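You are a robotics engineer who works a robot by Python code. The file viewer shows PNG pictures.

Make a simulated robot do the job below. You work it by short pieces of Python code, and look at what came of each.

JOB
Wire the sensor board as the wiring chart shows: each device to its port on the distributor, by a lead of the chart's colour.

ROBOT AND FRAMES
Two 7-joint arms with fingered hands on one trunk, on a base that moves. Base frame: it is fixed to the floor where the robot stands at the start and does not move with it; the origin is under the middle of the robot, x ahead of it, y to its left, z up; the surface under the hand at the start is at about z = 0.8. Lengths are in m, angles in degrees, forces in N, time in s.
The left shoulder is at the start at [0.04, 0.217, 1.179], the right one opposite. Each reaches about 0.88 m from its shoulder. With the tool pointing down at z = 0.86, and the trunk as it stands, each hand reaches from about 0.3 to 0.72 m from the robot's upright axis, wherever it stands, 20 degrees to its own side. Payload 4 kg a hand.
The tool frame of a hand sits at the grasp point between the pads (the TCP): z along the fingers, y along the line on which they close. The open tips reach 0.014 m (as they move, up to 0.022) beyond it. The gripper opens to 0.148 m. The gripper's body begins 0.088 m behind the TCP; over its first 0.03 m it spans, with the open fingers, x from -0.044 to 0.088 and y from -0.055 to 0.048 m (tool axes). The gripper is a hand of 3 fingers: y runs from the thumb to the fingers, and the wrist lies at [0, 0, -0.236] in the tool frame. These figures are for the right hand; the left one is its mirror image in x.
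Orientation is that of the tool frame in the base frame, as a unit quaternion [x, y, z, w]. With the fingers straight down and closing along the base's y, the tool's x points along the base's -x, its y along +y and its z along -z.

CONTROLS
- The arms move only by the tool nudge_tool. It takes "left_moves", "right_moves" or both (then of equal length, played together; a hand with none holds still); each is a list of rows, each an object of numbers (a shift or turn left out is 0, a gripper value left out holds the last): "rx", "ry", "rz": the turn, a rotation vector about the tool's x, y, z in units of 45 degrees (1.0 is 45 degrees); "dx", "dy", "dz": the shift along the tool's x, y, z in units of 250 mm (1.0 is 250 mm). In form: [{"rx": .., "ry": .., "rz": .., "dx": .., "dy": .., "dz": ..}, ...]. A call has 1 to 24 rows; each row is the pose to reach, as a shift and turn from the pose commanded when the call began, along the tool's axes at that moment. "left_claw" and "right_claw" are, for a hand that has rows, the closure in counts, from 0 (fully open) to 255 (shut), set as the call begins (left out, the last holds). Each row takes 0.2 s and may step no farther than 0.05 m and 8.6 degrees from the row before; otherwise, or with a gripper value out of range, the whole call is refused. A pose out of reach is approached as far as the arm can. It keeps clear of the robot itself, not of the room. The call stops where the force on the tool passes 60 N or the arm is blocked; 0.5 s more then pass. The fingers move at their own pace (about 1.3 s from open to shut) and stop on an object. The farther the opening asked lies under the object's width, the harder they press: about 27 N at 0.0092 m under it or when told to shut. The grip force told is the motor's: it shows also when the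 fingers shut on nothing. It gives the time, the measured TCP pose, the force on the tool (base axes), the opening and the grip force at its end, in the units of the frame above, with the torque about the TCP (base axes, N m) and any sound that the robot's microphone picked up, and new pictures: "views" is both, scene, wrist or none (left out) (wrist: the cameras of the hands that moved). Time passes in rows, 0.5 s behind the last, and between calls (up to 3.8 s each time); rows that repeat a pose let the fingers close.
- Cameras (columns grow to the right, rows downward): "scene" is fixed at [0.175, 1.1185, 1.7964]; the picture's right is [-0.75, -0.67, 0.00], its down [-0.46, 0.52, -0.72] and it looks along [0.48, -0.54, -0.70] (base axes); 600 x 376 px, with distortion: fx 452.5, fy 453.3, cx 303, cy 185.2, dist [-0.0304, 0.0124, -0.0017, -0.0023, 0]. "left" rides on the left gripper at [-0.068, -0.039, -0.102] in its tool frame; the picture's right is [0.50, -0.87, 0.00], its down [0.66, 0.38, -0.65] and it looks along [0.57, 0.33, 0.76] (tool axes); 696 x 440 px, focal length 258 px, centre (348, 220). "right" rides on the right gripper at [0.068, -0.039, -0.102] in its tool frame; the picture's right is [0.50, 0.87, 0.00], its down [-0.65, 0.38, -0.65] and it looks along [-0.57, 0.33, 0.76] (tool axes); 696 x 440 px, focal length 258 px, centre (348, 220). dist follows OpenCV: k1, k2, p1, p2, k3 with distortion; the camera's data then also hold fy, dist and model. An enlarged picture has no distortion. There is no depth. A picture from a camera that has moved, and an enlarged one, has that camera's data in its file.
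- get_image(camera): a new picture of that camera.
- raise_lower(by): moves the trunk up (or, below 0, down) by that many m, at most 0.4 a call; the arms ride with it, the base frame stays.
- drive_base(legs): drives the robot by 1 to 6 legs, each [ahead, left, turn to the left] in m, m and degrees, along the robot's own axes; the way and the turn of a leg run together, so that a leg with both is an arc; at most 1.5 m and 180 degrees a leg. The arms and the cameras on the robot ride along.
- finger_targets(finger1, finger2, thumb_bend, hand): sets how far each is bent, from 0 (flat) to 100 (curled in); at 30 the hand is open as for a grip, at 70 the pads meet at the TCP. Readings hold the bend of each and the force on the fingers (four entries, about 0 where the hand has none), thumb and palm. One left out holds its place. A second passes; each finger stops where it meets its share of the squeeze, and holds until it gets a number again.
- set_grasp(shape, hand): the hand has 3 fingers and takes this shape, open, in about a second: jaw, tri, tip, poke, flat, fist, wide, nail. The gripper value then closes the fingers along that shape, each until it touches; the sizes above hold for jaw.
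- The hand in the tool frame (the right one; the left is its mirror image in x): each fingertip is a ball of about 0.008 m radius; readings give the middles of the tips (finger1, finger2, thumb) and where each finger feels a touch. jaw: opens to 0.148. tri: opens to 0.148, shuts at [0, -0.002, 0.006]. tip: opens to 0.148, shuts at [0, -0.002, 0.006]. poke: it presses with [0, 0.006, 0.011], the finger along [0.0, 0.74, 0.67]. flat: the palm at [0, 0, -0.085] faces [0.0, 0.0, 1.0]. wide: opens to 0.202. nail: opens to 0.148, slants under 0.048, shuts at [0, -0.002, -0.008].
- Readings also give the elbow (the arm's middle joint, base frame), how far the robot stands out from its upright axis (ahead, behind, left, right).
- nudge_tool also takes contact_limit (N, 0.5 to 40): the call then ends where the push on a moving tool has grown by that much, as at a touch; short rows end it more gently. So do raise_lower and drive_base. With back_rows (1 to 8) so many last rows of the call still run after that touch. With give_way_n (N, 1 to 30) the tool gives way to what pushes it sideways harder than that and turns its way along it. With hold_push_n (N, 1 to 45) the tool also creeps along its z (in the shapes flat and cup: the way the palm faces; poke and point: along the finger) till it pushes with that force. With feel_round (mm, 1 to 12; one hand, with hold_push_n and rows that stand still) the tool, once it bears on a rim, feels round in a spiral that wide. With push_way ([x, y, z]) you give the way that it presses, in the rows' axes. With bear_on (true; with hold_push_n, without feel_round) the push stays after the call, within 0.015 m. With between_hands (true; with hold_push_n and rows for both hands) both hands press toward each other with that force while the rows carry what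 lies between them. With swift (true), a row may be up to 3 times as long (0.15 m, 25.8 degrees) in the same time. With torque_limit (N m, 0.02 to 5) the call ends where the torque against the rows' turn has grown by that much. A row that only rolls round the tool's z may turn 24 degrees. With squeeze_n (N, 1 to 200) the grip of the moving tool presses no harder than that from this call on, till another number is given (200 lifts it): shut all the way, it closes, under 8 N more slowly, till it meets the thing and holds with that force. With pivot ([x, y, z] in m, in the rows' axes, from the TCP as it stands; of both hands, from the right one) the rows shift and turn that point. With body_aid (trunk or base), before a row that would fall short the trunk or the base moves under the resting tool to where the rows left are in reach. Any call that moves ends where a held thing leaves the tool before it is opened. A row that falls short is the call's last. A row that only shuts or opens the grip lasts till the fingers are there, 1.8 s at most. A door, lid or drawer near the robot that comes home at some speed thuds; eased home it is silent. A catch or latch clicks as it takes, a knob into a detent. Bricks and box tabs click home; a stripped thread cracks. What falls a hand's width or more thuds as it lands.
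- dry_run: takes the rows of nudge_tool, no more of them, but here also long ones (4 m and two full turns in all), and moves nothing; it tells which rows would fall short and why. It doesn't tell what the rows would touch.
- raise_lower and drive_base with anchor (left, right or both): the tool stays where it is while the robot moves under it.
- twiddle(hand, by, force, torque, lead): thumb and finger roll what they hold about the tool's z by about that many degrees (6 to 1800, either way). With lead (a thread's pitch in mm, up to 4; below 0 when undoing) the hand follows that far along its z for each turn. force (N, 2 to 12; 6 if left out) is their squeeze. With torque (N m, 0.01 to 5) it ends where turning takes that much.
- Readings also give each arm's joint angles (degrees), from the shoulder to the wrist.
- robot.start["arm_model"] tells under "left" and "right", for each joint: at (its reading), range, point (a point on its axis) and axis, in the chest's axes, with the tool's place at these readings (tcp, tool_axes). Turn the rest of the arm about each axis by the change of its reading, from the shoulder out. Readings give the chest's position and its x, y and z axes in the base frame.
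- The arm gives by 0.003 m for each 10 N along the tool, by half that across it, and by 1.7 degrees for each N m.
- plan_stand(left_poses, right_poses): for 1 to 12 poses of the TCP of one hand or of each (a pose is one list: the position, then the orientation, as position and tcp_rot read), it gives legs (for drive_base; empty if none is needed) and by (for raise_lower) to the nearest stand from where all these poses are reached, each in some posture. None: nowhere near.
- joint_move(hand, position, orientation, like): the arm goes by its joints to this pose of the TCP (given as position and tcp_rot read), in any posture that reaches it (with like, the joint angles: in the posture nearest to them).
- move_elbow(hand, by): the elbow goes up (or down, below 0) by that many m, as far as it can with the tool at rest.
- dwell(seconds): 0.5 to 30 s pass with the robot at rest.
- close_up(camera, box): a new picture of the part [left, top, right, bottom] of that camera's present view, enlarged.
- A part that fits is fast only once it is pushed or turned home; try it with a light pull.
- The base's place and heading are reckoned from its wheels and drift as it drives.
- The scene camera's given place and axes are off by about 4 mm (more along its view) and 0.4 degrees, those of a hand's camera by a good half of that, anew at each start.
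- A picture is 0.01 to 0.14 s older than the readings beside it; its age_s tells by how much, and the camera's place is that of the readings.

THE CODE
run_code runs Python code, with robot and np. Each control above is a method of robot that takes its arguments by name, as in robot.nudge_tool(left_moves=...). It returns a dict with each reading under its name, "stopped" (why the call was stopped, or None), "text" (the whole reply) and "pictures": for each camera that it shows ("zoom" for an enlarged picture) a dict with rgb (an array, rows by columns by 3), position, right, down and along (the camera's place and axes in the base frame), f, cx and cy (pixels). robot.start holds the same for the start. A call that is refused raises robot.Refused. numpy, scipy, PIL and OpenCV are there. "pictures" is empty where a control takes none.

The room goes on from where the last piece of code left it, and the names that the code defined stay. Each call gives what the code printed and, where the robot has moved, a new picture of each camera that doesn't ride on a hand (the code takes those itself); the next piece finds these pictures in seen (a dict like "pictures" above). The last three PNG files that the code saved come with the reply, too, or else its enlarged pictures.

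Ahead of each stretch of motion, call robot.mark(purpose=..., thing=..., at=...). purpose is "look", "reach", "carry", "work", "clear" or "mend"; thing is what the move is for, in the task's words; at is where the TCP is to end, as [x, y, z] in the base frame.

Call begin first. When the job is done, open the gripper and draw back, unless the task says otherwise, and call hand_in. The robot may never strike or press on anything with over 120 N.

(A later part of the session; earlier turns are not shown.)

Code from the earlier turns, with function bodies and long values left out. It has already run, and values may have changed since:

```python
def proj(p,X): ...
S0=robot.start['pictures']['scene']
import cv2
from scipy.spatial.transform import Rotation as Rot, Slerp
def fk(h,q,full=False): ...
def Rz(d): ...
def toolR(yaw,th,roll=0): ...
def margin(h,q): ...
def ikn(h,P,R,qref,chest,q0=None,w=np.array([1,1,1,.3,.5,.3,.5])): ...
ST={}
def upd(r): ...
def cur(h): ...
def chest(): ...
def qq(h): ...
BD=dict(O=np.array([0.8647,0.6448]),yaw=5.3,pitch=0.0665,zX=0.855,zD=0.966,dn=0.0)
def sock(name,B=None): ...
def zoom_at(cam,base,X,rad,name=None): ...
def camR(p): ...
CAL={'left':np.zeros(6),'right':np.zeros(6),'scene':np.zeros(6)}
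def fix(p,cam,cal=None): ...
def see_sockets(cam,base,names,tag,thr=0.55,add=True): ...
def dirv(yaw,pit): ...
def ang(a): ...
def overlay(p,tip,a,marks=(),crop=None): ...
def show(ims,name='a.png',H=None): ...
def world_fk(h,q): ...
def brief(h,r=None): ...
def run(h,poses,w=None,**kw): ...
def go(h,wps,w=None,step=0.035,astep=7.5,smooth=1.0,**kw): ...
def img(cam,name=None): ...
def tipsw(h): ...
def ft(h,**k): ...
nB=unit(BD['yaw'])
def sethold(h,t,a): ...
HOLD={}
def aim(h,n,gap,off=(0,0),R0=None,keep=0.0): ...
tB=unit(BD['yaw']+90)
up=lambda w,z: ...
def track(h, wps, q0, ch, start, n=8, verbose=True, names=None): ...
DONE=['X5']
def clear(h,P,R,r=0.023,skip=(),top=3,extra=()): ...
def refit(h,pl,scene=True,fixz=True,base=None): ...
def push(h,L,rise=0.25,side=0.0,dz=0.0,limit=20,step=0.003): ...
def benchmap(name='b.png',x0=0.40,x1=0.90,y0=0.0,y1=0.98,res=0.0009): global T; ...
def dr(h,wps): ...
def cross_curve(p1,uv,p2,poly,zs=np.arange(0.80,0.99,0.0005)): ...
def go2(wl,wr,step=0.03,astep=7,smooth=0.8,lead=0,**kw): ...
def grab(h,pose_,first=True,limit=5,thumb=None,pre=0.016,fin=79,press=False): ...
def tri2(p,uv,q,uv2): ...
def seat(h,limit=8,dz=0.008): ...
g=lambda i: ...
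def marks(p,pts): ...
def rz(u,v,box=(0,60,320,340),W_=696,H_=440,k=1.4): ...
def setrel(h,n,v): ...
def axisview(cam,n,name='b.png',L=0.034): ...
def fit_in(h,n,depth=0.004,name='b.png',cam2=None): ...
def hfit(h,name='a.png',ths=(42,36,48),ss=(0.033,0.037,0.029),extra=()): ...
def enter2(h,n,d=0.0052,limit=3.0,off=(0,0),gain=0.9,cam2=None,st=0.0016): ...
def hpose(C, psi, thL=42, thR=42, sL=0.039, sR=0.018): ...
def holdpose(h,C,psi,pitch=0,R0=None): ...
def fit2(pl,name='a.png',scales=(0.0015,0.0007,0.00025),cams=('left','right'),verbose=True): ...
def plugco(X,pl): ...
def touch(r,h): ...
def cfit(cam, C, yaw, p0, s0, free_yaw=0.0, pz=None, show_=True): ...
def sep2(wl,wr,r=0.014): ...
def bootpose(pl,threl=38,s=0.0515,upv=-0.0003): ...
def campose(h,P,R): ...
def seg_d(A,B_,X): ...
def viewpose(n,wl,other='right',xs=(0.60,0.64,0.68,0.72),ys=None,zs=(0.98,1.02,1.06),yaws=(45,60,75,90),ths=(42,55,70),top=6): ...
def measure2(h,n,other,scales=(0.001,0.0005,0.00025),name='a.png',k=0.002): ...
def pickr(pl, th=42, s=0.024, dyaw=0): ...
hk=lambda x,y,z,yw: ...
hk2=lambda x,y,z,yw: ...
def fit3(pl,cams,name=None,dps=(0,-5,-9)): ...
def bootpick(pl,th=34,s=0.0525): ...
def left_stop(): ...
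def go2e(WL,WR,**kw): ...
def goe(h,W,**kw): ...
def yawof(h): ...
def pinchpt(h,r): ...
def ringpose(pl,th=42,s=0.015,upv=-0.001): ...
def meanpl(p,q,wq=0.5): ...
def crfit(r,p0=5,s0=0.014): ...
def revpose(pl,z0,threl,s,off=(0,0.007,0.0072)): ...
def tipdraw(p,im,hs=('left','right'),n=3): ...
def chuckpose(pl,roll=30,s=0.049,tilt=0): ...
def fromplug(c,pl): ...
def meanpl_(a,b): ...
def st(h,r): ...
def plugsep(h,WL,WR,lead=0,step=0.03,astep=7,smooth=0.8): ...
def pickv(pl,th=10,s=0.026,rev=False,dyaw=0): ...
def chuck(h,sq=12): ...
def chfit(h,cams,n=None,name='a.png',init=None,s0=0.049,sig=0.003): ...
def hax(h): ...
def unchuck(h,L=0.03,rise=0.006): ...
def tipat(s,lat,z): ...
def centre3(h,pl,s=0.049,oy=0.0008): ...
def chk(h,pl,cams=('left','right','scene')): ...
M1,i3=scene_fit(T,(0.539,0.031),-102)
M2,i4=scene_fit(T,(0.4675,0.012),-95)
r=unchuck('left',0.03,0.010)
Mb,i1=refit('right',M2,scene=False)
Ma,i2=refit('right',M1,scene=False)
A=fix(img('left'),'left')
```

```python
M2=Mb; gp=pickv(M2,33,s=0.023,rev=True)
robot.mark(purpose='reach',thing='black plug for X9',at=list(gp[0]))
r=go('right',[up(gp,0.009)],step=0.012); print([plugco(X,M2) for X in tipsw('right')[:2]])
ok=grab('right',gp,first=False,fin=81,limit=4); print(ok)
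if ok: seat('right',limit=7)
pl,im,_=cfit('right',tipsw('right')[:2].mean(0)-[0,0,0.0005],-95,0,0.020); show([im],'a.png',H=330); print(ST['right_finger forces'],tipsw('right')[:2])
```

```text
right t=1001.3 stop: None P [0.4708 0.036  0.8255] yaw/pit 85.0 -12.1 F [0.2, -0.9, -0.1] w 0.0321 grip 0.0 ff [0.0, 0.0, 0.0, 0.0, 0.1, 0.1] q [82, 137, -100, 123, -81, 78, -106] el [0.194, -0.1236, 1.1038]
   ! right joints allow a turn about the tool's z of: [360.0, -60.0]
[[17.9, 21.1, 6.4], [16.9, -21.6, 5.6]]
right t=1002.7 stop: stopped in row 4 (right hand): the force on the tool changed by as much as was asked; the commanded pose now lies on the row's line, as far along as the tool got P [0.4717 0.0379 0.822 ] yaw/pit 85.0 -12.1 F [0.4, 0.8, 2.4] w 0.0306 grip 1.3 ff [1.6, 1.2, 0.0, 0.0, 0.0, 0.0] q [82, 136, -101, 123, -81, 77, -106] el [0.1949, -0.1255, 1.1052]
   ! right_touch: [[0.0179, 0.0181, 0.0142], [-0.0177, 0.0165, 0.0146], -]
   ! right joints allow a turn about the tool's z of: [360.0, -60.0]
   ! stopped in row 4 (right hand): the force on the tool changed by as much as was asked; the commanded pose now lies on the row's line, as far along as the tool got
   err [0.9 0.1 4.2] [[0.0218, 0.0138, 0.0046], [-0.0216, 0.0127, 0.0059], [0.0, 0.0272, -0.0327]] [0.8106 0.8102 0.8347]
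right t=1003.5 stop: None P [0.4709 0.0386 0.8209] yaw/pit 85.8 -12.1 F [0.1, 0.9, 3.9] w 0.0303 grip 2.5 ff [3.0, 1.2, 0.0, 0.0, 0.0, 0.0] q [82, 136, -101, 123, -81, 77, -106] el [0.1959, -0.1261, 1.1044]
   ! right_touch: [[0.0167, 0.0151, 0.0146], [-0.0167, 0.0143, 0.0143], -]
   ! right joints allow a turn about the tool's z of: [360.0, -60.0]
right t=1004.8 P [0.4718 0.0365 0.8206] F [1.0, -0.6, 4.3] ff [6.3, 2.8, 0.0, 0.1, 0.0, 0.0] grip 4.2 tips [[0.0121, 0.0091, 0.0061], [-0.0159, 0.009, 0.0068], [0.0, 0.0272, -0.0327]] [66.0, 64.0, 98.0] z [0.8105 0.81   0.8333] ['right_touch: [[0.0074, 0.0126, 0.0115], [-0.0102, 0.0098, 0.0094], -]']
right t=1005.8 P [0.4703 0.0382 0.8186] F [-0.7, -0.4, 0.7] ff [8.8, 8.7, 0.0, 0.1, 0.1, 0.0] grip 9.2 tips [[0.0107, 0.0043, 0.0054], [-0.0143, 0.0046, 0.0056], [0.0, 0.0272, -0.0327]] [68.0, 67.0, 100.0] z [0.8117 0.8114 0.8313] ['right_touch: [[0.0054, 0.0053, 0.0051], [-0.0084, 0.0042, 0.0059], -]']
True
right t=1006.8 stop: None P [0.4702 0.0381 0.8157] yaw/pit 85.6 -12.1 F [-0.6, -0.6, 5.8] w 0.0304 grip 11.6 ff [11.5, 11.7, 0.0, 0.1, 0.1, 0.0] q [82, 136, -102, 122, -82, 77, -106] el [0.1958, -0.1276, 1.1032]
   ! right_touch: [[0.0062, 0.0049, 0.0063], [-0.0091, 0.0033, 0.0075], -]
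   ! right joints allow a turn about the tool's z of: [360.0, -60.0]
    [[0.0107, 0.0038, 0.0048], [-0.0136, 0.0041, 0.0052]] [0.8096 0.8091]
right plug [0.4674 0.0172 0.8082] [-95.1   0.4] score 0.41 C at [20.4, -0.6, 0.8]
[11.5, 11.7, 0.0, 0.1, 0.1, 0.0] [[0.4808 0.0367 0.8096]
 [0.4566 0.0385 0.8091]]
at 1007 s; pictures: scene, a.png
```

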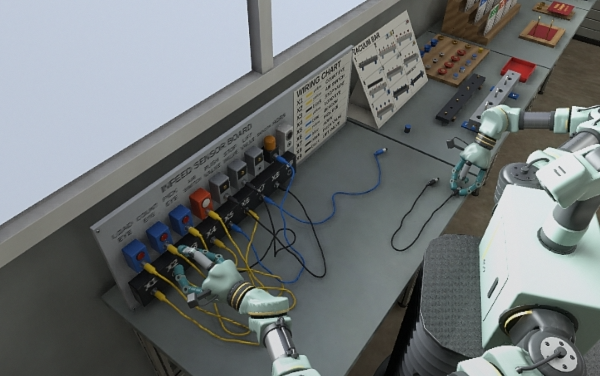

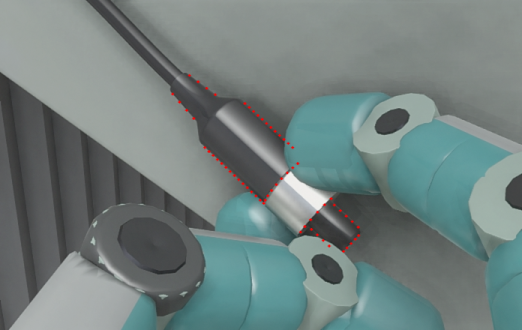

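```python
sethold('right',pl[0],dirv(-95,0))
HO=(np.array([0.675,0.31,0.92]),dirv(-40,-7)); cp=chuckpose(HO,0); wait=(cp[0]-0.06*HO[1]+[0,0,0.04],cp[1])
wh=holdpose('right',HO[0],-40,-7); P,Rm=cur('right'); PL,RL=cur('left')
WR=[(P+[0.012,0.004,0.05],Rm),(np.array([0.60,0.16,0.93]),Slerp([0,1],Rot.from_matrix([Rm,wh[1]]))(0.55).as_matrix()),wh]
WL=[(PL-0.035*nB+[0,0,0.025],RL),(np.array([0.62,0.60,1.02]),Slerp([0,1],Rot.from_matrix([RL,wait[1]]))(0.6).as_matrix()),wait]
print(clear('right',*wh)); dr('right',WR); dr('left',WL); track('left',WL+[cp,aim('left','X9',0.0,R0=toolR(5,90))],qq('left'),chest(),cur('left')); track('right',WR,qq('right'),chest(),cur('right'))
go2(WL,WR,test=True,step=0.028)
```

```text
['wrist2-plate 83', 'cam-plugD8 113', 'wrist2-dev9 119']
every row is in reach
every row is in reach
   0 [99, 38, -114, 101, -3, -47, -45] err 0.000 margin 33 el [0.26 0.93 1.11]
   1 [104, 35, -115, 131, -2, -54, -51] err 0.000 margin 13 el [0.27 0.92 1.14]
   2 [96, 7, -112, 129, 2, -64, -52] err 0.000 margin 11 el [0.4  0.79 1.11]
   3 [90, 0, -114, 114, -4, -58, -52] err 0.000 margin 17 el [0.42 0.75 1.06]
   4 [59, -23, -90, 57, -9, -70, -68] err 0.041 margin 0 el [0.41 0.59 0.91]
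   0 [48, 135, -88, 124, -51, 58, -117] err 0.000 margin 12 el [ 0.25 -0.1   1.23]
   1 [48, 102, -48, 109, -76, 99, -112] err 0.000 margin 15 el [ 0.42 -0.11  1.13]
   2 [67, 60, -48, 92, -109, 134, -124] err 0.000 margin 30 el [0.59 0.04 1.01]
rows 20 hands apart 0.070 [('f20-plugD2', 28), ('f10-plugD2', 29), ('f20-plugD3', 67), ('f10-plugD3', 88)] [('f11-bench', 26), ('f21-bench', 26), ('wrist2-plate', 83), ('cam-plugD8', 113)]
at 1007 s; pictures: scene
```

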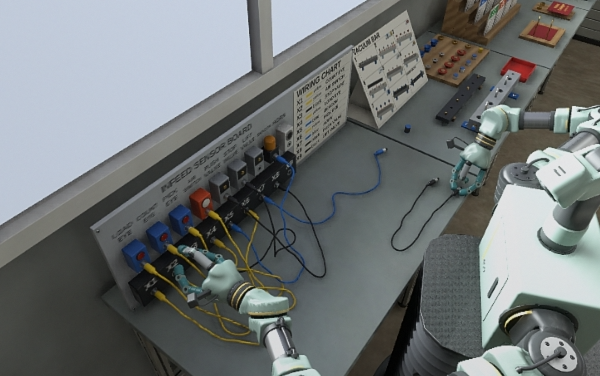

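```python
def chest_turned(deg):
    cp_,cR=chest(); b=np.array(ST['robot x, y, heading'][:2]+[0]); return b+Rz(deg)@(cp_-b),Rz(deg)@cR
for deg in (-10,-14):
    ch=chest_turned(deg); print(deg)
    for n in ('X9','D9','D7'):
        w=aim('left',n,-0.016,R0=toolR(5,90)@Rz(-10)); q,e=ikn('left',*w,[90,0,-114,90,-4,-58,-52],ch); print('  ',n,q.round().astype(int).tolist(),'err %.3f margin %.0f'%(e,margin('left',q)),(ch[0]+ch[1]@fk('left',q,True)[2][3]).round(2))
HO=(np.array([0.665,0.42,0.92]),dirv(-35,-7)); cp=chuckpose(HO,-15); wait=(cp[0]-0.06*HO[1]+[0,0,0.04],cp[1])
wh=holdpose('right',HO[0],-35,-7)
WR=[(P+[0.012,0.004,0.05],Rm),(np.array([0.62,0.20,0.93]),Slerp([0,1],Rot.from_matrix([Rm,wh[1]]))(0.55).as_matrix()),wh]
WL=[(PL-0.035*nB+[0,0,0.025],RL),(np.array([0.62,0.66,1.02]),Slerp([0,1],Rot.from_matrix([RL,wait[1]]))(0.6).as_matrix()),wait]
print(clear('right',*wh)); ok=dr('right',WR) and dr('left',WL)
if ok:
    robot.mark(purpose='carry',thing='black plug to the left hand',at=list(wh[0]))
    r=go2e(WL,WR,step=0.028) if False else go2(WL,WR,step=0.028); st('right',r)
```

```text
-10
   X9 [71, -16, -103, 63, 8, -81, -42] err 0.000 margin 7 [0.47 0.59 0.96]
   D9 [83, -14, -98, 74, 23, -88, -47] err 0.000 margin 9 [0.48 0.61 1.03]
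   D7 [88, 5, -104, 92, 22, -86, -41] err 0.000 margin 28 [0.47 0.73 1.06]
-14
   X9 [72, -11, -104, 68, 11, -86, -40] err 0.000 margin 12 [0.48 0.6  0.96]
   D9 [84, -9, -99, 78, 25, -92, -44] err 0.000 margin 14 [0.5  0.61 1.03]
   D7 [88, 10, -104, 96, 23, -90, -39] err 0.000 margin 33 [0.48 0.74 1.06]
['wrist2-dev9 72', 'wrist2-plate 76', 'palm-plugD8 77']
every row is in reach
every row is in reach
rows 20 hands apart 0.070 [('f20-plugD2', 27), ('f10-plugD2', 28), ('f20-plugD3', 70), ('f10-plugD3', 97)] [('f11-bench', 26), ('f21-bench', 26), ('wrist2-dev9', 72), ('wrist2-plate', 76)]
left t=1011.3 stop: None P [0.5706 0.4849 0.9734] yaw/pit -22.0 36.3 F [0.4, 0.5, -0.6] w 0.0386 grip 0.0 ff [0.1, 0.0, 0.0, 0.0, 0.1, 0.1] q [93, 24, -111, 138, 0, -61, -45] el [0.3373, 0.8842, 1.085]
right t=1011.3 stop: None P [0.6526 0.4305 0.9282] yaw/pit 145.3 -5.4 F [0.7, -0.5, 0.3] w 0.03 grip 9.4 ff [9.0, 8.8, 0.0, 0.0, 0.0, 0.0] q [83, 51, -71, 90, -94, 115, -113] el [0.6288, 0.1102, 1.0547]
   ! right_touch: [[0.0068, 0.0056, 0.0054], [-0.0082, 0.0038, 0.0066], -]
   ! left joints allow a turn about the tool's z of: [180.0, -280.0]
   ! right joints allow a turn about the tool's z of: [310.0, -50.0]
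right ff [9.0, 8.8, 0.0, 0.0, 0.0, 0.0] grip 9.4 F [0.7, -0.5, 0.3] tips [[0.0113, 0.0054, 0.0048], [-0.014, 0.0035, 0.0059], [0.0, 0.0272, -0.0327]] [68.0, 67.0, 100.0] ['right_touch: [[0.0068, 0.0056, 0.0054], [-0.0082, 0.0038, 0.0066], -]'] None
at 1012 s; pictures: scene
```

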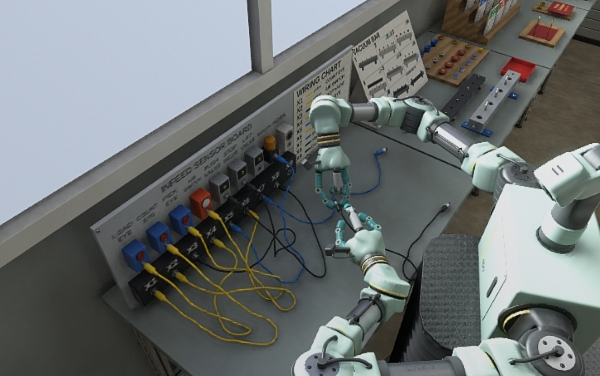

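```python
benchmap('b.png',0.34,0.80,-0.05,0.60,0.0007)
P,Rm=cur('right'); pl=(P+Rm@HOLD['right'][0],Rm@HOLD['right'][1])
A=fix(img('left'),'left'); B=fix(img('right'),'right'); show([g(A['rgb']),g(B['rgb'])],'a.png')
```

```text
at 1012 s; pictures: b.png, a.png
```

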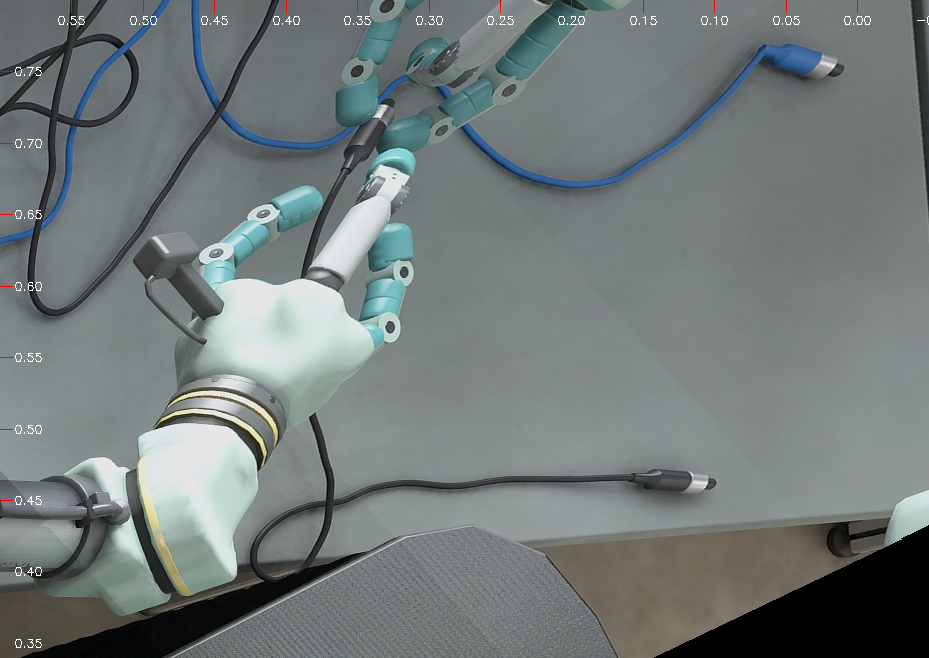

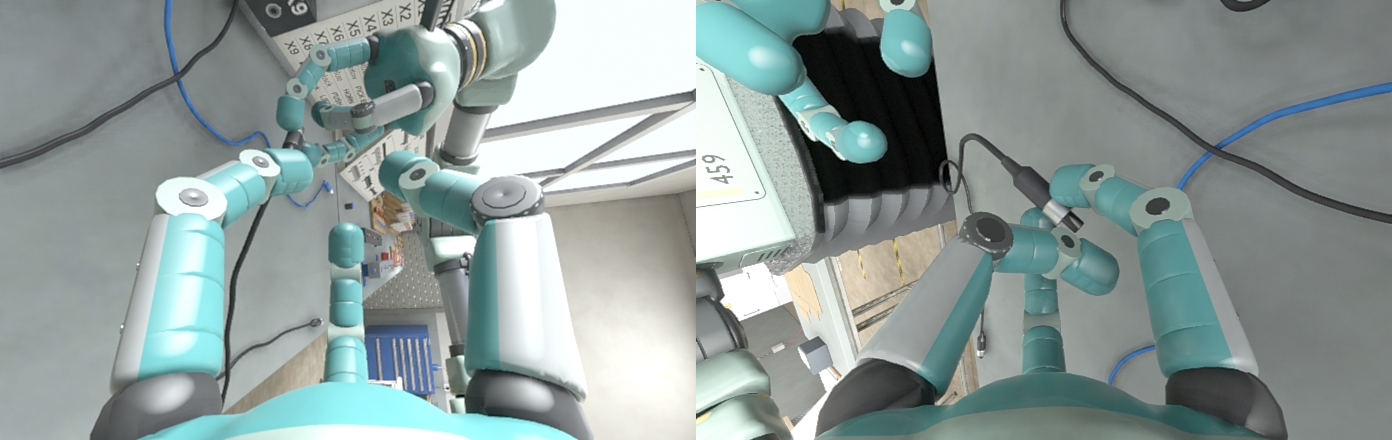

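```python
polyB=[(309,160),(297,147),(283,138),(272,137),(266,146),(264,165),(266,190)]
for uv in [(266,200),(255,228),(243,256),(233,285),(228,330)]:
    d,X=cross_curve(A,uv,B,polyB); c=plugco(X,pl); print(uv,round(d,1),c,'az %.0f'%np.degrees(np.arctan2(c[1],-c[2])))
C=P+Rm@np.array([-0.0007,0.0047,0.006]); plB,im,_=cfit('right',C,-35,-7,0.020); show([im],'a.png',H=300)
```

```text
(266, 200) 0.4 [90.2, -11.0, -14.9] az -36
(255, 228) 0.6 [102.9, -22.0, -24.9] az -41
(243, 256) 0.4 [112.6, -35.6, -38.1] az -43
(233, 285) 0.3 [122.5, -51.2, -51.3] az -45
(228, 330) 0.3 [131.7, -92.0, -77.1] az -50
right plug [0.6676 0.4199 0.9181] [-34.5  -6.6] score 0.57 C at [18.7, -0.4, 0.4]
at 1012 s; pictures: a.png
```

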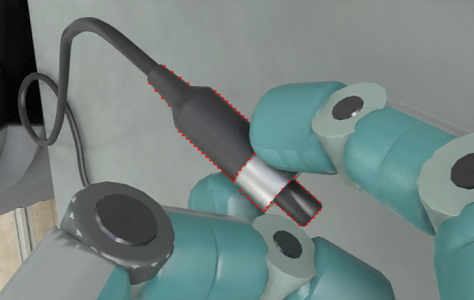

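```python
pl=plB; sethold('right',*pl); cp=chuckpose(pl,-28,s=0.0495); print(sep2(cp,cur('right'),0.026))
robot.mark(purpose='reach',thing='boot of the black plug for X9',at=list(cp[0]))
r=go('left',[(cp[0]-0.025*pl[1]+[0,0,0.005],cp[1]),cp],step=0.016,astep=5); print(ST['right_finger forces'],plugco(tipsw('left').mean(0),pl))
pl2=chk('left',pl)
```

```text
0.017767085591270354
left t=1013.9 stop: None P [0.6237 0.4518 0.9251] yaw/pit -11.3 32.8 F [0.6, 0.1, -0.3] w 0.0386 grip 0.0 ff [0.0, 0.0, 0.0, 0.0, 0.0, 0.0] q [82, 17, -107, 124, -5, -55, -38] el [0.3595, 0.8484, 1.0152]
   ! right_touch: [[0.0063, 0.005, 0.0051], [-0.0095, 0.0032, 0.0061], -]
   ! left joints allow a turn about the tool's z of: [200.0, -210.0]
[9.0, 8.9, 0.0, 0.0, 0.0, 0.0] [48.5, 0.8, 0.9]
plug [0.6662 0.4197 0.9172] [-35.3  -8.2] score 1.00 centre [47.7, 1.1, 0.5]
at 1014 s; pictures: scene, a.png
```

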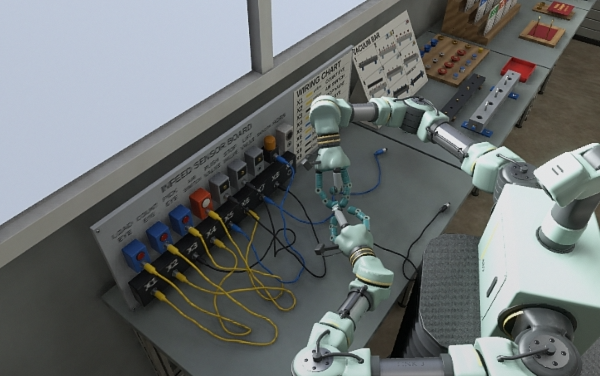

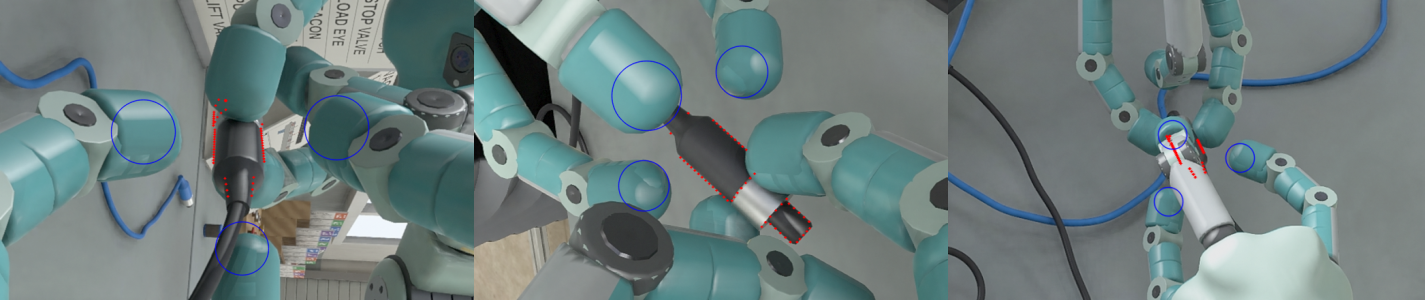

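```python
centre3('left',meanpl_(pl,pl2),s=0.0488,oy=0.0006)
ok=chuck('left'); print(ok,ST['right_finger forces'])
if ok:
    r=ft('right',finger1=61,finger2=61); st('left',r)
    pl=chfit('left',('left','right'))
```

```text
shift [-1.4 -0.5 -1.1]
left t=1014.8 stop: None P [0.6214 0.4506 0.9228] yaw/pit -11.3 32.8 F [-0.3, 0.5, -0.1] w 0.0386 grip 0.1 ff [0.0, 0.1, 0.0, 0.1, 0.0, 0.0] q [83, 17, -107, 125, -4, -56, -37] el [0.3618, 0.8478, 1.0195]
   ! right_touch: [[0.0057, 0.0049, 0.0043], [-0.0087, 0.0036, 0.0058], -]
   ! left joints allow a turn about the tool's z of: [200.0, -210.0]
centre [49.0, -1.3, -1.7]
left ff [12.1, 10.5, 0.0, 0.1, 9.8, 0.1] grip 11.8 F [0.8, 0.0, 0.2] tips [[-0.0079, 0.0036, 0.0058], [0.0085, 0.0048, 0.0064], [0.0004, -0.0087, 0.0052]] [70.0, 69.0, 69.0] ['left_touch: [[-0.004, 0.002, 0.009], [0.0037, 0.0022, 0.0083], [-0.0003, -0.0043, 0.0067]]', 'right_touch: [[0.0059, 0.0049, 0.0048], [-0.0085, 0.0041, 0.0058], -]'] None
True [8.9, 9.1, 0.0, 0.0, 0.0, 0.0]
right t=1017.9 P [0.6523 0.4306 0.928 ] F [0.1, -0.4, 0.3] ff [0.0, 0.1, 0.0, 0.0, 0.1, 0.1] grip 0.0 tips [[0.0224, 0.0118, 0.0049], [-0.0226, 0.0123, 0.0061], [0.0, 0.0272, -0.0327]] [61.0, 61.0, 98.0] z [0.9168 0.9154 0.9357] ['left_touch: [[-0.0042, 0.0014, 0.0086], [0.0043, 0.0015, 0.0089], [0.0002, -0.0042, 0.0069]]']
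left ff [11.5, 10.6, 0.0, 0.0, 10.6, 0.0] grip 12.1 F [0.0, -0.1, 0.0] tips [[-0.0065, 0.0034, 0.0052], [0.0085, 0.0048, 0.0064], [0.0004, -0.0087, 0.0052]] [70.0, 69.0, 69.0] ['left_touch: [[-0.0042, 0.0014, 0.0086], [0.0043, 0.0015, 0.0089], [0.0002, -0.0042, 0.0069]]'] None

plug [0.6669 0.4198 0.9194] [-34.3  -5. ] scores [0.84 0.84 0.83 0.83] C at [49.4, -0.7, -0.3] tilt in tool [ 0.4 -1.5]
at 1018 s; pictures: scene, a.png
```

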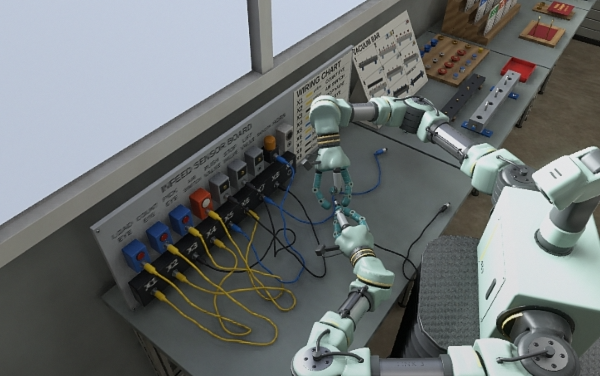

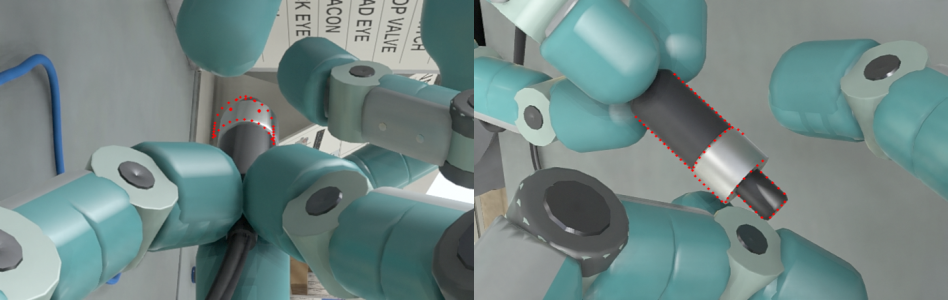

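```python
cp_,cR=chest(); out=[]
for h,cam in (('left','scene'),('right','scene'),('right','left'),('left','right')):
    p_,r_,pts,axs=fk(h,qq(h),True); W_=cp_+cR@pts[5]; ax=cR@axs[5]; base=fix(S0 if cam=='scene' else img(cam),cam)
    u=proj(base,W_); print(h,cam,W_,ax,u)
    if not(0<u[0]<696 and 0<u[1]<440): continue
    Z=fix(zoom_at(cam,base,W_,0.11),cam); im=g(Z['rgb']).copy()
    for k in range(-8,9,2):
        v=proj(Z,W_+ax*k*0.01); cv2.circle(im,(int(v[0]),int(v[1])),3,(255,0,0),-1); cv2.putText(im,str(k),(int(v[0])+5,int(v[1])),0,0.45,(255,0,0),1)
    out.append(im)
show(out,'a.png',H=330)
```

```text
left scene [0.4249 0.5806 0.9518] [-0.2744  0.6349 -0.7222] [376.2728 281.6169]
right scene [0.7715 0.3416 1.1119] [-0.5838  0.8016  0.1291] [326.5934 112.7853]
right left [0.7715 0.3416 1.1119] [-0.5838  0.8016  0.1291] [558.2563  99.094 ]
left right [0.4249 0.5806 0.9518] [-0.2744  0.6349 -0.7222] [ 65.2541 -52.8937]
at 1018 s; pictures: a.png
```

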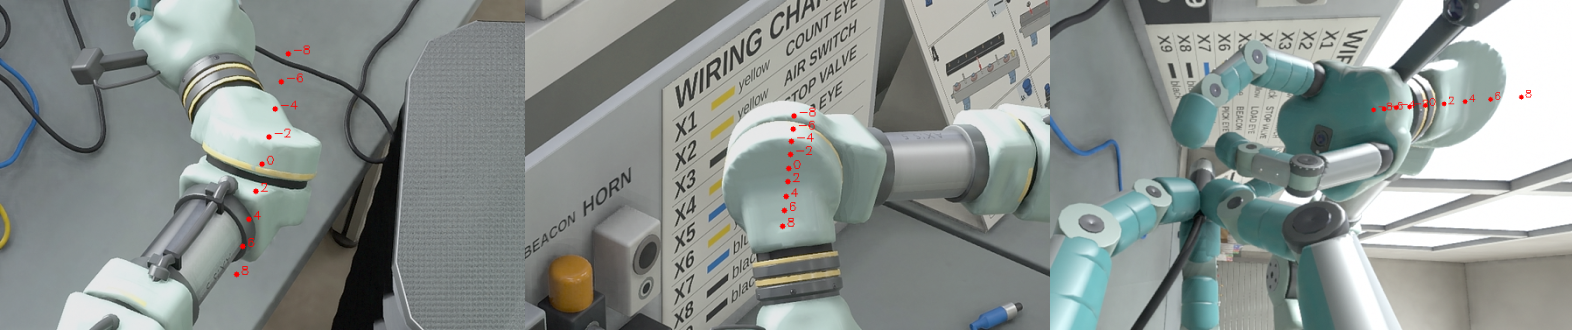

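```python
print(CAL,BD)
b0=ST['robot x, y, heading']; tgt=np.array(b0[:2]+[0])+Rz(-14)@(cur('left')[0]-np.array(b0[:2]+[0]))
robot.mark(purpose='carry',thing='black plug to X9',at=list(tgt))
r=upd(robot.drive_base(legs=[[0,0,-14]])); brief('left',r); brief('right'); print(ST['robot x, y, heading'],ST['chest position'])
```

```text
{'left': array([ 0.0008,  0.001 ,  0.0009, -0.0019,  0.0026,  0.0011]), 'right': array([-0.0001,  0.0003, -0.0009,  0.0013,  0.0031, -0.0007]), 'scene': array([-0.0058,  0.001 ,  0.0012,  0.0004,  0.0157, -0.0048])} {'O': array([0.8535, 0.6365]), 'yaw': np.float64(4.857321007693429), 'pitch': np.float64(0.06599568546525779), 'zX': np.float64(0.860203668527861), 'zD': np.float64(0.9701918338253304), 'dn': np.float64(-0.00014074519047240899)}
left t=1019.5 stop: None P [0.6187 0.3394 0.9226] yaw/pit -24.7 32.7 F [0.6, 0.1, -0.1] w 0.0022 grip 11.7 ff [11.3, 10.5, 0.0, 0.0, 10.6, 0.0] q [83, 17, -107, 125, -4, -56, -37] el [0.4567, 0.7831, 1.0165]
   ! left_touch: [[-0.004, 0.0024, 0.008], [0.0046, 0.0017, 0.0086], [-0.0004, -0.0038, 0.0077]]
right t=1019.5 stop: None P [0.645  0.3123 0.9281] yaw/pit 131.7 -5.2 F [-0.2, -0.3, 0.5] w 0.0317 grip 0.1 ff [0.0, 0.1, 0.1, 0.1, 0.0, 0.0] q [85, 51, -74, 90, -92, 114, -112] el [0.5467, 0.0093, 1.0561]
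[0.1466, 0.4036, 13.9] [0.1539, 0.4035, 1.0678]
at 1020 s; pictures: scene
```

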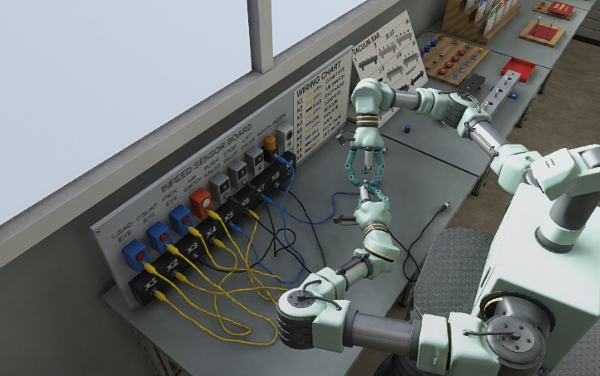

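```python
A=img('left'); see_sockets('left',A,['X9','D9','D7'],'t',thr=0.3,add=False)
see_sockets('scene',S0,['X9','D9','D7'],'t',thr=0.3,add=False)
P,Rm=cur('left'); pl=(P+Rm@HOLD['left'][0],Rm@HOLD['left'][1])
Sz=fix(zoom_at('scene',fix(S0,'scene'),pl[0]-0.03*pl[1],0.05),'scene'); Az=fix(zoom_at('left',fix(A,'left'),sock('X9'),0.05),'left')
show([tipdraw(Sz,overlay(Sz,*pl)),marks(Az,[sock('X9'),sock('X8')])],'a.png',H=400)
```

```text
left 
scene X9(0.86 +0.0 +0.1) D9(0.92 +0.0 +0.1) D7(0.91 -0.1 +0.0)
at 1020 s; pictures: a.png
```

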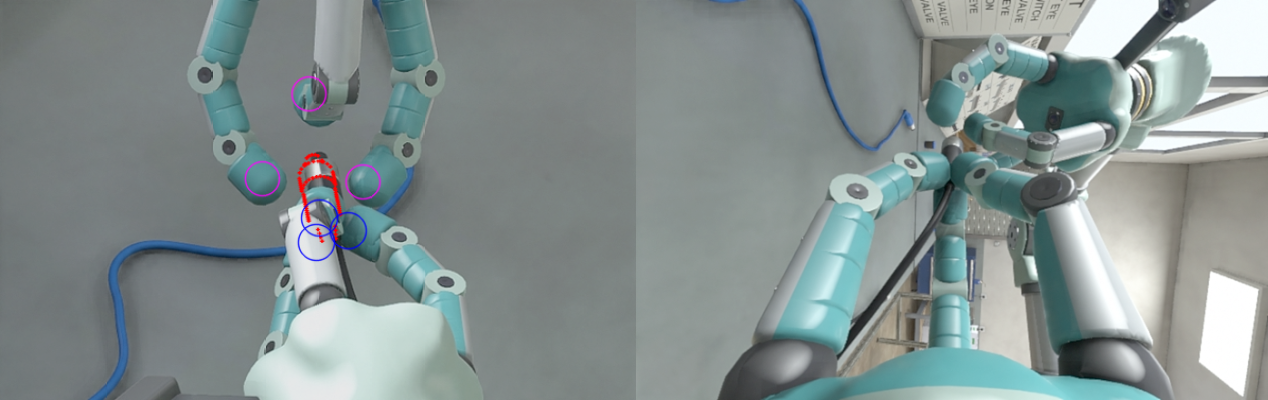

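```python
def aimp(h,n,gap,tp,roll):
    # tool pitched tp degrees, plug square in yaw, nose on the axis
    R=toolR(BD['yaw'],90+tp)@Rz(roll); tt,at=HOLD[h]; R=Rz(BD['yaw']-ang(R@at)[0])@R
    return sock(n)-nB*gap-R@tt,R
wl=aimp('left','X9',0.018,-7,-12); print(wl[0],ang(wl[1]@HOLD['left'][1]),clear('left',*aimp('left','X9',-0.01,-7,-12),r=0.01,top=6))
o=viewpose('X9',aimp('left','X9',0.005,-7,-12),xs=(0.70,0.74,0.77),ys=(0.26,0.23,0.20,0.17),zs=(0.87,0.90,0.94),yaws=(45,60,75,90),ths=(30,42,55,70),top=12)
```

```text
[0.8034 0.3674 0.8648] (np.float64(4.857321007693429), np.float64(-5.483161465345262)) ['th0-dist 29', 'palm-bench 29', 'f12-bench 29', 'f20-dist 30', 'f10-dist 31', 'f11-plugX8 32']
0.255 0.77 0.26 0.9 45 30 0.041 96 [201.  46.] [-0.08 -0.17  0.15]
0.262 0.77 0.23 0.87 45 30 0.064 66 [131.  52.] [-0.09 -0.2   0.12]
0.271 0.77 0.26 0.9 60 55 0.042 85 [311.  32.] [-0.09 -0.19  0.13]
0.277 0.77 0.23 0.9 45 30 0.069 96 [176.  58.] [-0.09 -0.2   0.15]
0.279 0.77 0.26 0.94 60 42 0.057 94 [307.  27.] [-0.08 -0.18  0.18]
0.279 0.77 0.26 0.94 75 70 0.056 91 [421.  44.] [-0.08 -0.2   0.15]
0.28 0.77 0.26 0.94 45 30 0.055 97 [245.  54.] [-0.08 -0.17  0.19]
0.284 0.77 0.23 0.87 45 42 0.063 61 [190.  64.] [-0.1  -0.21  0.11]
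0.287 0.77 0.2 0.87 45 30 0.094 66 [110.  65.] [-0.09 -0.23  0.12]
0.292 0.77 0.26 0.94 60 55 0.055 107 [347.  53.] [-0.09 -0.19  0.17]
0.295 0.77 0.23 0.9 60 55 0.069 85 [290.  38.] [-0.1  -0.22  0.13]
0.297 0.77 0.26 0.94 45 42 0.054 115 [286.  72.] [-0.1  -0.18  0.18]
at 1020 s; pictures: none, as the robot has not moved
```

```python
wv=(np.array([0.76,0.225,0.91]),toolR(62,50)); c=campose('right',*wv); print(proj(c,sock('X9')),proj(c,sock('X9')-0.045*nB),proj(c,sock('D9')))
P,Rm=cur('right'); WR=[(P+0.03*pl[1]+[0,0,0.015],Rm),(np.array([0.71,0.22,0.94]),Slerp([0,1],Rot.from_matrix([Rm,wv[1]]))(0.45).as_matrix()),wv]
P,Rm=cur('left'); sl=Slerp([0,1],Rot.from_matrix([Rm,wl[1]]))
WL=[(np.array([0.665,0.355,0.925]),sl(0.6).as_matrix()),(wl[0]-0.05*nB+[0,0,0.02],wl[1]),wl]
print(plugsep('left',WL,WR,-3,step=0.025)); track('left',WL+[aimp('left','X9',-0.017,-7,-12)],qq('left'),chest(),cur('left'))
ok=dr('right',WR); dr('left',[up(w,0) for w in WL]); go2(WL,WR,lead=-3,test=True,step=0.025)
```

```text
[283.6618  11.8541] [280.9456  71.9528] [104.0511 -86.8888]
[6, 19, 32, 49, 65, 85, 101, 108, 113, 117, 119, 121, 127, 138, 145]
   0 [75, 3, -99, 120, 25, -107, -37] err 0.000 margin 19 el [0.48 0.7  0.97]
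   1 [64, -8, -91, 91, 17, -110, -46] err 0.000 margin 15 el [0.47 0.62 0.91]
   2 [64, -10, -90, 78, 9, -95, -50] err 0.000 margin 13 el [0.47 0.61 0.91]
   3 [66, -12, -90, 68, 7, -85, -51] err 0.000 margin 11 el [0.47 0.59 0.93]
every row is in reach
every row is in reach
rows 15 hands apart 0.032 [('f12-bench', 26), ('palm-bench', 29)] [('f21-bench', 97), ('f11-bench', 97), ('wrist2-plate', 101), ('cam-plate', 112)]
at 1020 s; pictures: scene
```

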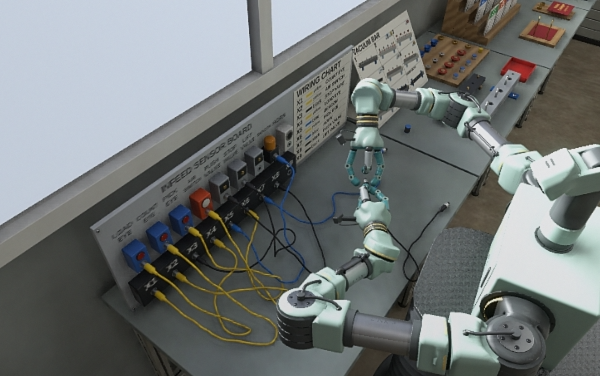

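```python
cp_,cR=chest()
for dz in (0,0.05,0.09):
    ch=(cp_+[0,0,dz],cR)
    for w,nm in ((WL[1],'pre'),(aimp('left','X9',-0.017,-7,-12),'end')):
        for qr in ([75,-10,-100,70,10,-85,-45],[95,-10,-125,70,-10,-85,-20],[115,-10,-140,70,-20,-85,0]):
            q,e=ikn('left',*w,qr,ch,w=np.array([1,0,1,0,0,0,0])); p_,r_,pts,axs=fk('left',q,True)
            print(dz,nm,q.round().astype(int).tolist(),'err %.3f margin %.0f'%(e,margin('left',q)),'el',(ch[0]+ch[1]@pts[3]).round(3),'ax6',(cR@axs[5]).round(2))
```

```text
0 pre [71, -9, -99, 91, 26, -113, -35] err 0.000 margin 14 el [0.484 0.617 0.951] ax6 [-0.62  0.54 -0.57]
0 pre [85, -13, -114, 91, 42, -115, -16] err 0.000 margin 10 el [0.5   0.598 1.026] ax6 [-0.61  0.71 -0.34]
0 pre [92, -17, -123, 91, 49, -113, -7] err 0.000 margin 6 el [0.501 0.576 1.067] ax6 [-0.6   0.77 -0.21]
0 end [71, -12, -98, 68, 14, -88, -44] err 0.000 margin 11 el [0.483 0.595 0.952] ax6 [-0.62  0.44 -0.65]
0 end [82, -16, -115, 68, 28, -89, -28] err 0.000 margin 7 el [0.496 0.58  1.008] ax6 [-0.62  0.61 -0.49]
0 end [88, -19, -125, 68, 36, -88, -20] err 0.000 margin 4 el [0.498 0.563 1.039] ax6 [-0.61  0.68 -0.4 ]
0.05 pre [66, -9, -102, 86, 19, -108, -34] err 0.000 margin 14 el [0.471 0.612 0.969] ax6 [-0.62  0.55 -0.56]
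0.05 pre [78, -14, -117, 86, 35, -112, -16] err 0.000 margin 9 el [0.493 0.593 1.036] ax6 [-0.61  0.71 -0.34]
0.05 pre [85, -17, -125, 86, 43, -112, -7] err 0.000 margin 6 el [0.497 0.572 1.071] ax6 [-0.6   0.77 -0.22]
0.05 end [66, -14, -100, 61, 7, -83, -42] err 0.000 margin 9 el [0.47  0.582 0.972] ax6 [-0.62  0.46 -0.63]
0.05 end [75, -17, -117, 61, 22, -85, -27] err 0.000 margin 6 el [0.486 0.569 1.019] ax6 [-0.62  0.62 -0.48]
0.05 end [80, -20, -127, 61, 30, -85, -20] err 0.000 margin 3 el [0.49  0.555 1.045] ax6 [-0.61  0.69 -0.39]
0.09 pre [62, -10, -104, 80, 12, -104, -34] err 0.000 margin 13 el [0.459 0.606 0.985] ax6 [-0.62  0.55 -0.55]
0.09 pre [73, -14, -119, 80, 29, -109, -16] err 0.000 margin 9 el [0.483 0.587 1.044] ax6 [-0.61  0.71 -0.35]
0.09 pre [79, -18, -127, 80, 37, -109, -8] err 0.000 margin 5 el [0.49  0.569 1.075] ax6 [-0.6   0.77 -0.23]
0.09 end [61, -16, -101, 54, 0, -78, -40] err 0.000 margin 7 el [0.457 0.567 0.989] ax6 [-0.62  0.49 -0.61]
0.09 end [70, -19, -118, 54, 16, -81, -27] err 0.000 margin 4 el [0.473 0.556 1.028] ax6 [-0.62  0.62 -0.48]
0.09 end [74, -21, -128, 54, 23, -82, -20] err 0.000 margin 2 el [0.478 0.545 1.048] ax6 [-0.61  0.68 -0.4 ]
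at 1020 s; pictures: none, as the robot has not moved
```

```python
r=upd(robot.move_elbow(hand='left',by=0.08)); brief('left',r)
wv=(np.array([0.755,0.222,0.915]),toolR(57,52)); WR[-1]=wv
robot.mark(purpose='carry',thing='black plug to X9',at=list(wl[0]))
WL2=[WL[0],(wl[0]-0.025*nB+[0,0,0.012],wl[1])]
r=go2(WL2,WR,lead=-3,step=0.025); st('left',r)
see_sockets('left',img('left'),['X9','D9','D7'],'t',thr=0.3,add=False); see_sockets('right',img('right'),['X9','D9','D7'],'t',thr=0.3,add=False)
```

```text
left t=1020.9 stop: None P [0.6186 0.3399 0.9228] yaw/pit -25.0 32.6 F [-1.1, -0.1, 0.5] w 0.0022 grip 12.0 ff [11.1, 10.4, 0.1, 0.0, 10.6, 0.0] q [97, 11, -123, 125, -10, -65, -12] el [0.4768, 0.7531, 1.098]
   ! left_touch: [[-0.003, 0.0014, 0.0085], [0.0032, 0.0022, 0.0076], [0.0003, -0.0036, 0.0073]]
rows 14 hands apart 0.032 [('f12-bench', 38), ('palm-bench', 41)] [('wrist2-plate', 101), ('f21-bench', 101), ('f11-bench', 101), ('cam-plate', 117)]
left t=1024.2 stop: None P [0.7797 0.3642 0.8783] yaw/pit 15.8 36.7 F [0.3, -0.7, 0.9] w 0.0022 grip 12.3 ff [10.7, 10.5, 0.0, 0.1, 10.7, 0.1] q [84, -14, -114, 85, 38, -108, -20] el [0.4972, 0.6032, 1.024]
right t=1024.2 stop: None P [0.7536 0.2214 0.9143] yaw/pit 57.1 7.0 F [0.3, -0.3, -0.6] w 0.0312 grip 0.0 ff [0.0, 0.1, 0.1, 0.0, 0.1, 0.1] q [63, 75, -58, 108, -96, 55, -32] el [0.4342, -0.1041, 1.0273]
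   ! left_touch: [[-0.0029, 0.0021, 0.0085], [0.0033, 0.0017, 0.0069], [-0.0014, -0.0039, 0.007]]
   ! left joints allow a turn about the tool's z of: [170.0, -190.0]
   ! right joints allow a turn about the tool's z of: [200.0, -140.0]
left ff [10.7, 10.5, 0.0, 0.1, 10.7, 0.1] grip 12.3 F [0.3, -0.7, 0.9] tips [[-0.0065, 0.0034, 0.0052], [0.0085, 0.0048, 0.0064], [0.0004, -0.0087, 0.0052]] [70.0, 69.0, 69.0] ['left_touch: [[-0.0029, 0.0021, 0.0085], [0.0033, 0.0017, 0.0069], [-0.0014, -0.0039, 0.007]]'] None
left X9(0.91 +2.2 -1.0) D9(0.97 +2.3 -0.8)
right X9(0.80 -0.6 +0.9) D7(0.36 +9.5 +11.9)
at 1025 s; pictures: scene, 3162_zoom.png, 3164_zoom.png, 3165_zoom.png
```

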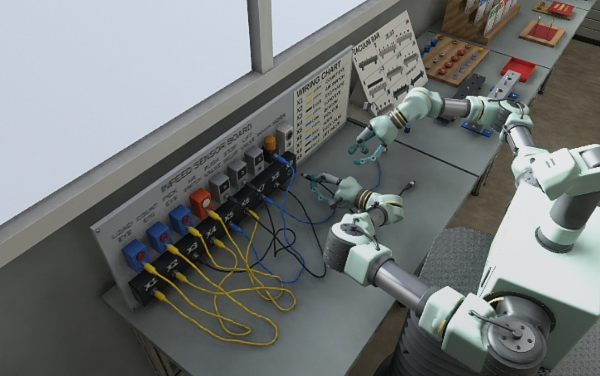

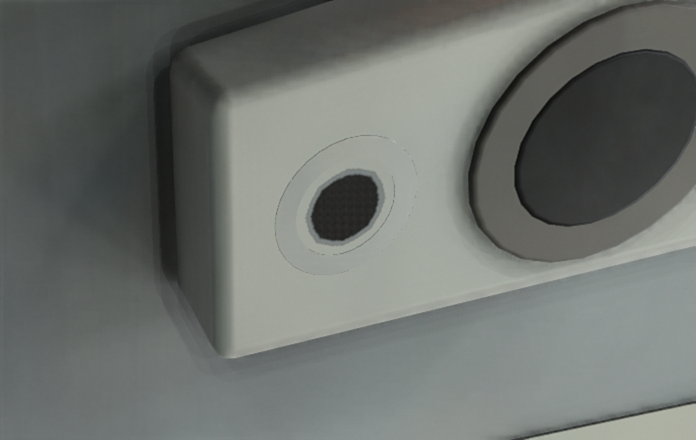

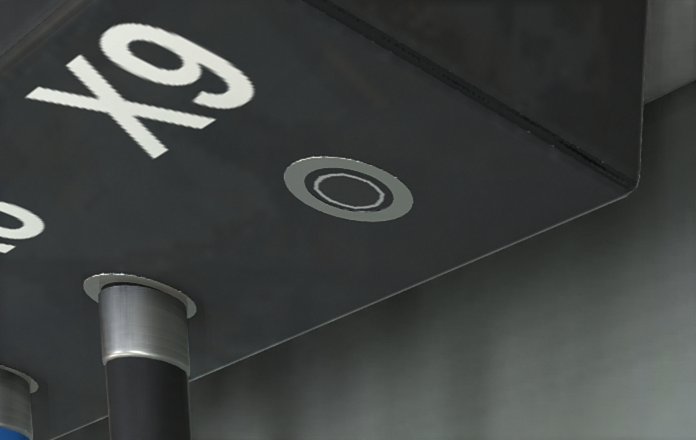

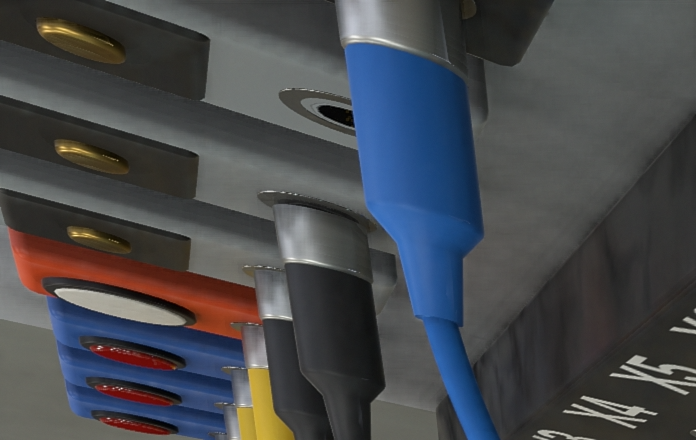

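```python
dsh=0.00105*nB+0.0016*tB; BD['O']=BD['O']+dsh[:2]; CAL['scene'][:3]+=camR(S0).T@dsh
see_sockets('scene',S0,['X9','D9','D7'],'t',thr=0.3,add=False)
pl=chfit('left',('left','right'),n='X9',init=hax('left'),name=None)
w=aimp('left','X9',0.009,-7,-12)
r=go('left',[(w[0]-0.012*nB+[0,0,0.001],w[1]),w],step=0.011,astep=4); st('left',r)
pl=chfit('left',('left','right'),n='X9',init=hax('left'))
cp_,cR=chest(); print('wrist',world_fk('left',qq('left'))[2][5])
```

```text
scene X9(0.82 +0.0 +0.1) D9(0.92 +0.0 +0.0) D7(0.90 -0.1 +0.1)
left shift [ 0.2 -0.4  1.3] right shift [0.  0.2 0.4] 
plug [0.8346 0.3683 0.8736] [ 5.1 -4.8] scores [0.83 0.83 0.83 0.83] C at [49.6, -0.0, 0.2] tilt in tool [ 0.5 -2.3]
   rel [-42.7  -3.2  13.3   0.2  -4.8]
left t=1026.7 stop: None P [0.8138 0.3718 0.8636] yaw/pit 15.5 37.0 F [-0.6, 0.7, 0.0] w 0.0022 grip 12.0 ff [10.7, 10.5, 0.0, 0.0, 10.7, 0.0] q [82, -14, -115, 76, 31, -98, -25] el [0.4954, 0.5944, 1.0115]
   ! left_touch: [[-0.0034, 0.002, 0.0073], [0.004, 0.0017, 0.0064], [-0.001, -0.0047, 0.0075]]
   ! left joints allow a turn about the tool's z of: [160.0, -190.0]
left ff [10.7, 10.5, 0.0, 0.0, 10.7, 0.0] grip 12.0 F [-0.6, 0.7, 0.0] tips [[-0.0065, 0.0034, 0.0052], [0.0085, 0.0048, 0.0064], [0.0004, -0.0087, 0.0052]] [70.0, 69.0, 69.0] ['left_touch: [[-0.0034, 0.002, 0.0073], [0.004, 0.0017, 0.0064], [-0.001, -0.0047, 0.0075]]'] None
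left shift [-0.3 -0.5 -0.4] right shift [0.1 0.3 0.5] 
plug [0.8685 0.376  0.8595] [ 4.3 -4. ] scores [0.82 0.82 0.82 0.82] C at [49.4, -0.7, 0.2] tilt in tool [ 1.2 -2.6]
   rel [-8.2  1.6 -0.7 -0.5 -4. ]
wrist [0.5779 0.3476 0.8937]
at 1027 s; pictures: scene, a.png
```

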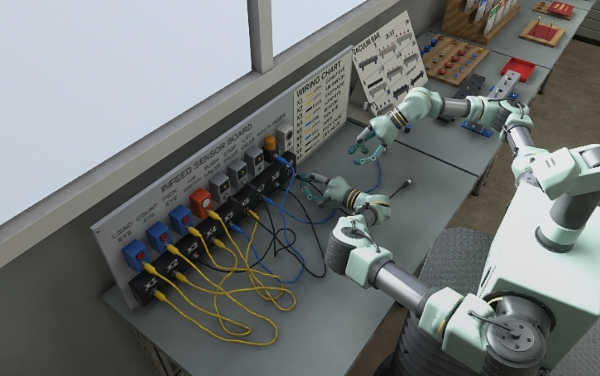

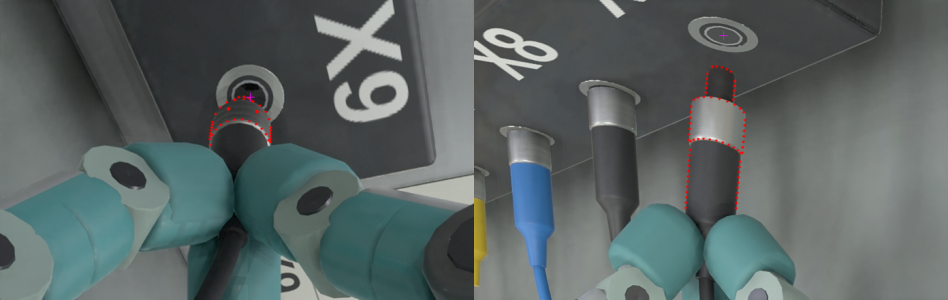

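```python
robot.mark(purpose='work',thing='black plug into X9',at=list(aimp('left','X9',-0.01,-7,-12)[0]))
P,Rm=cur('left'); d=nB*0.005-tB*0.0015+[0,0,0.0006]
r=run('left',[(P+d*0.6,Rm),(P+d,Rm)])
pl=chfit('left',('left','right'),n='X9',init=hax('left'))
```

```text
left t=1028.4 stop: None P [0.8183 0.3707 0.8647] yaw/pit 15.5 37.1 F [-0.4, 0.0, -0.8] w 0.0022 grip 12.1 ff [10.7, 10.6, 0.0, 0.1, 10.7, 0.0] q [82, -14, -115, 75, 31, -96, -25] el [0.496, 0.5912, 1.0092]
   ! left_touch: [[-0.0028, 0.0013, 0.0078], [0.0042, 0.0012, 0.0069], [-0.0016, -0.0035, 0.0074]]
   ! left joints allow a turn about the tool's z of: [160.0, -190.0]
left shift [-0.8 -1.8 -0.3] right shift [0.  0.2 0.4] 
plug [0.8728 0.3748 0.8597] [ 4.7 -4.6] scores [0.82 0.82 0.81 0.81] C at [49.3, -0.3, 0.7] tilt in tool [ 0.8 -2.1]
   rel [-4.  -0.  -0.5 -0.1 -4.6]
at 1028 s; pictures: scene, a.png
```

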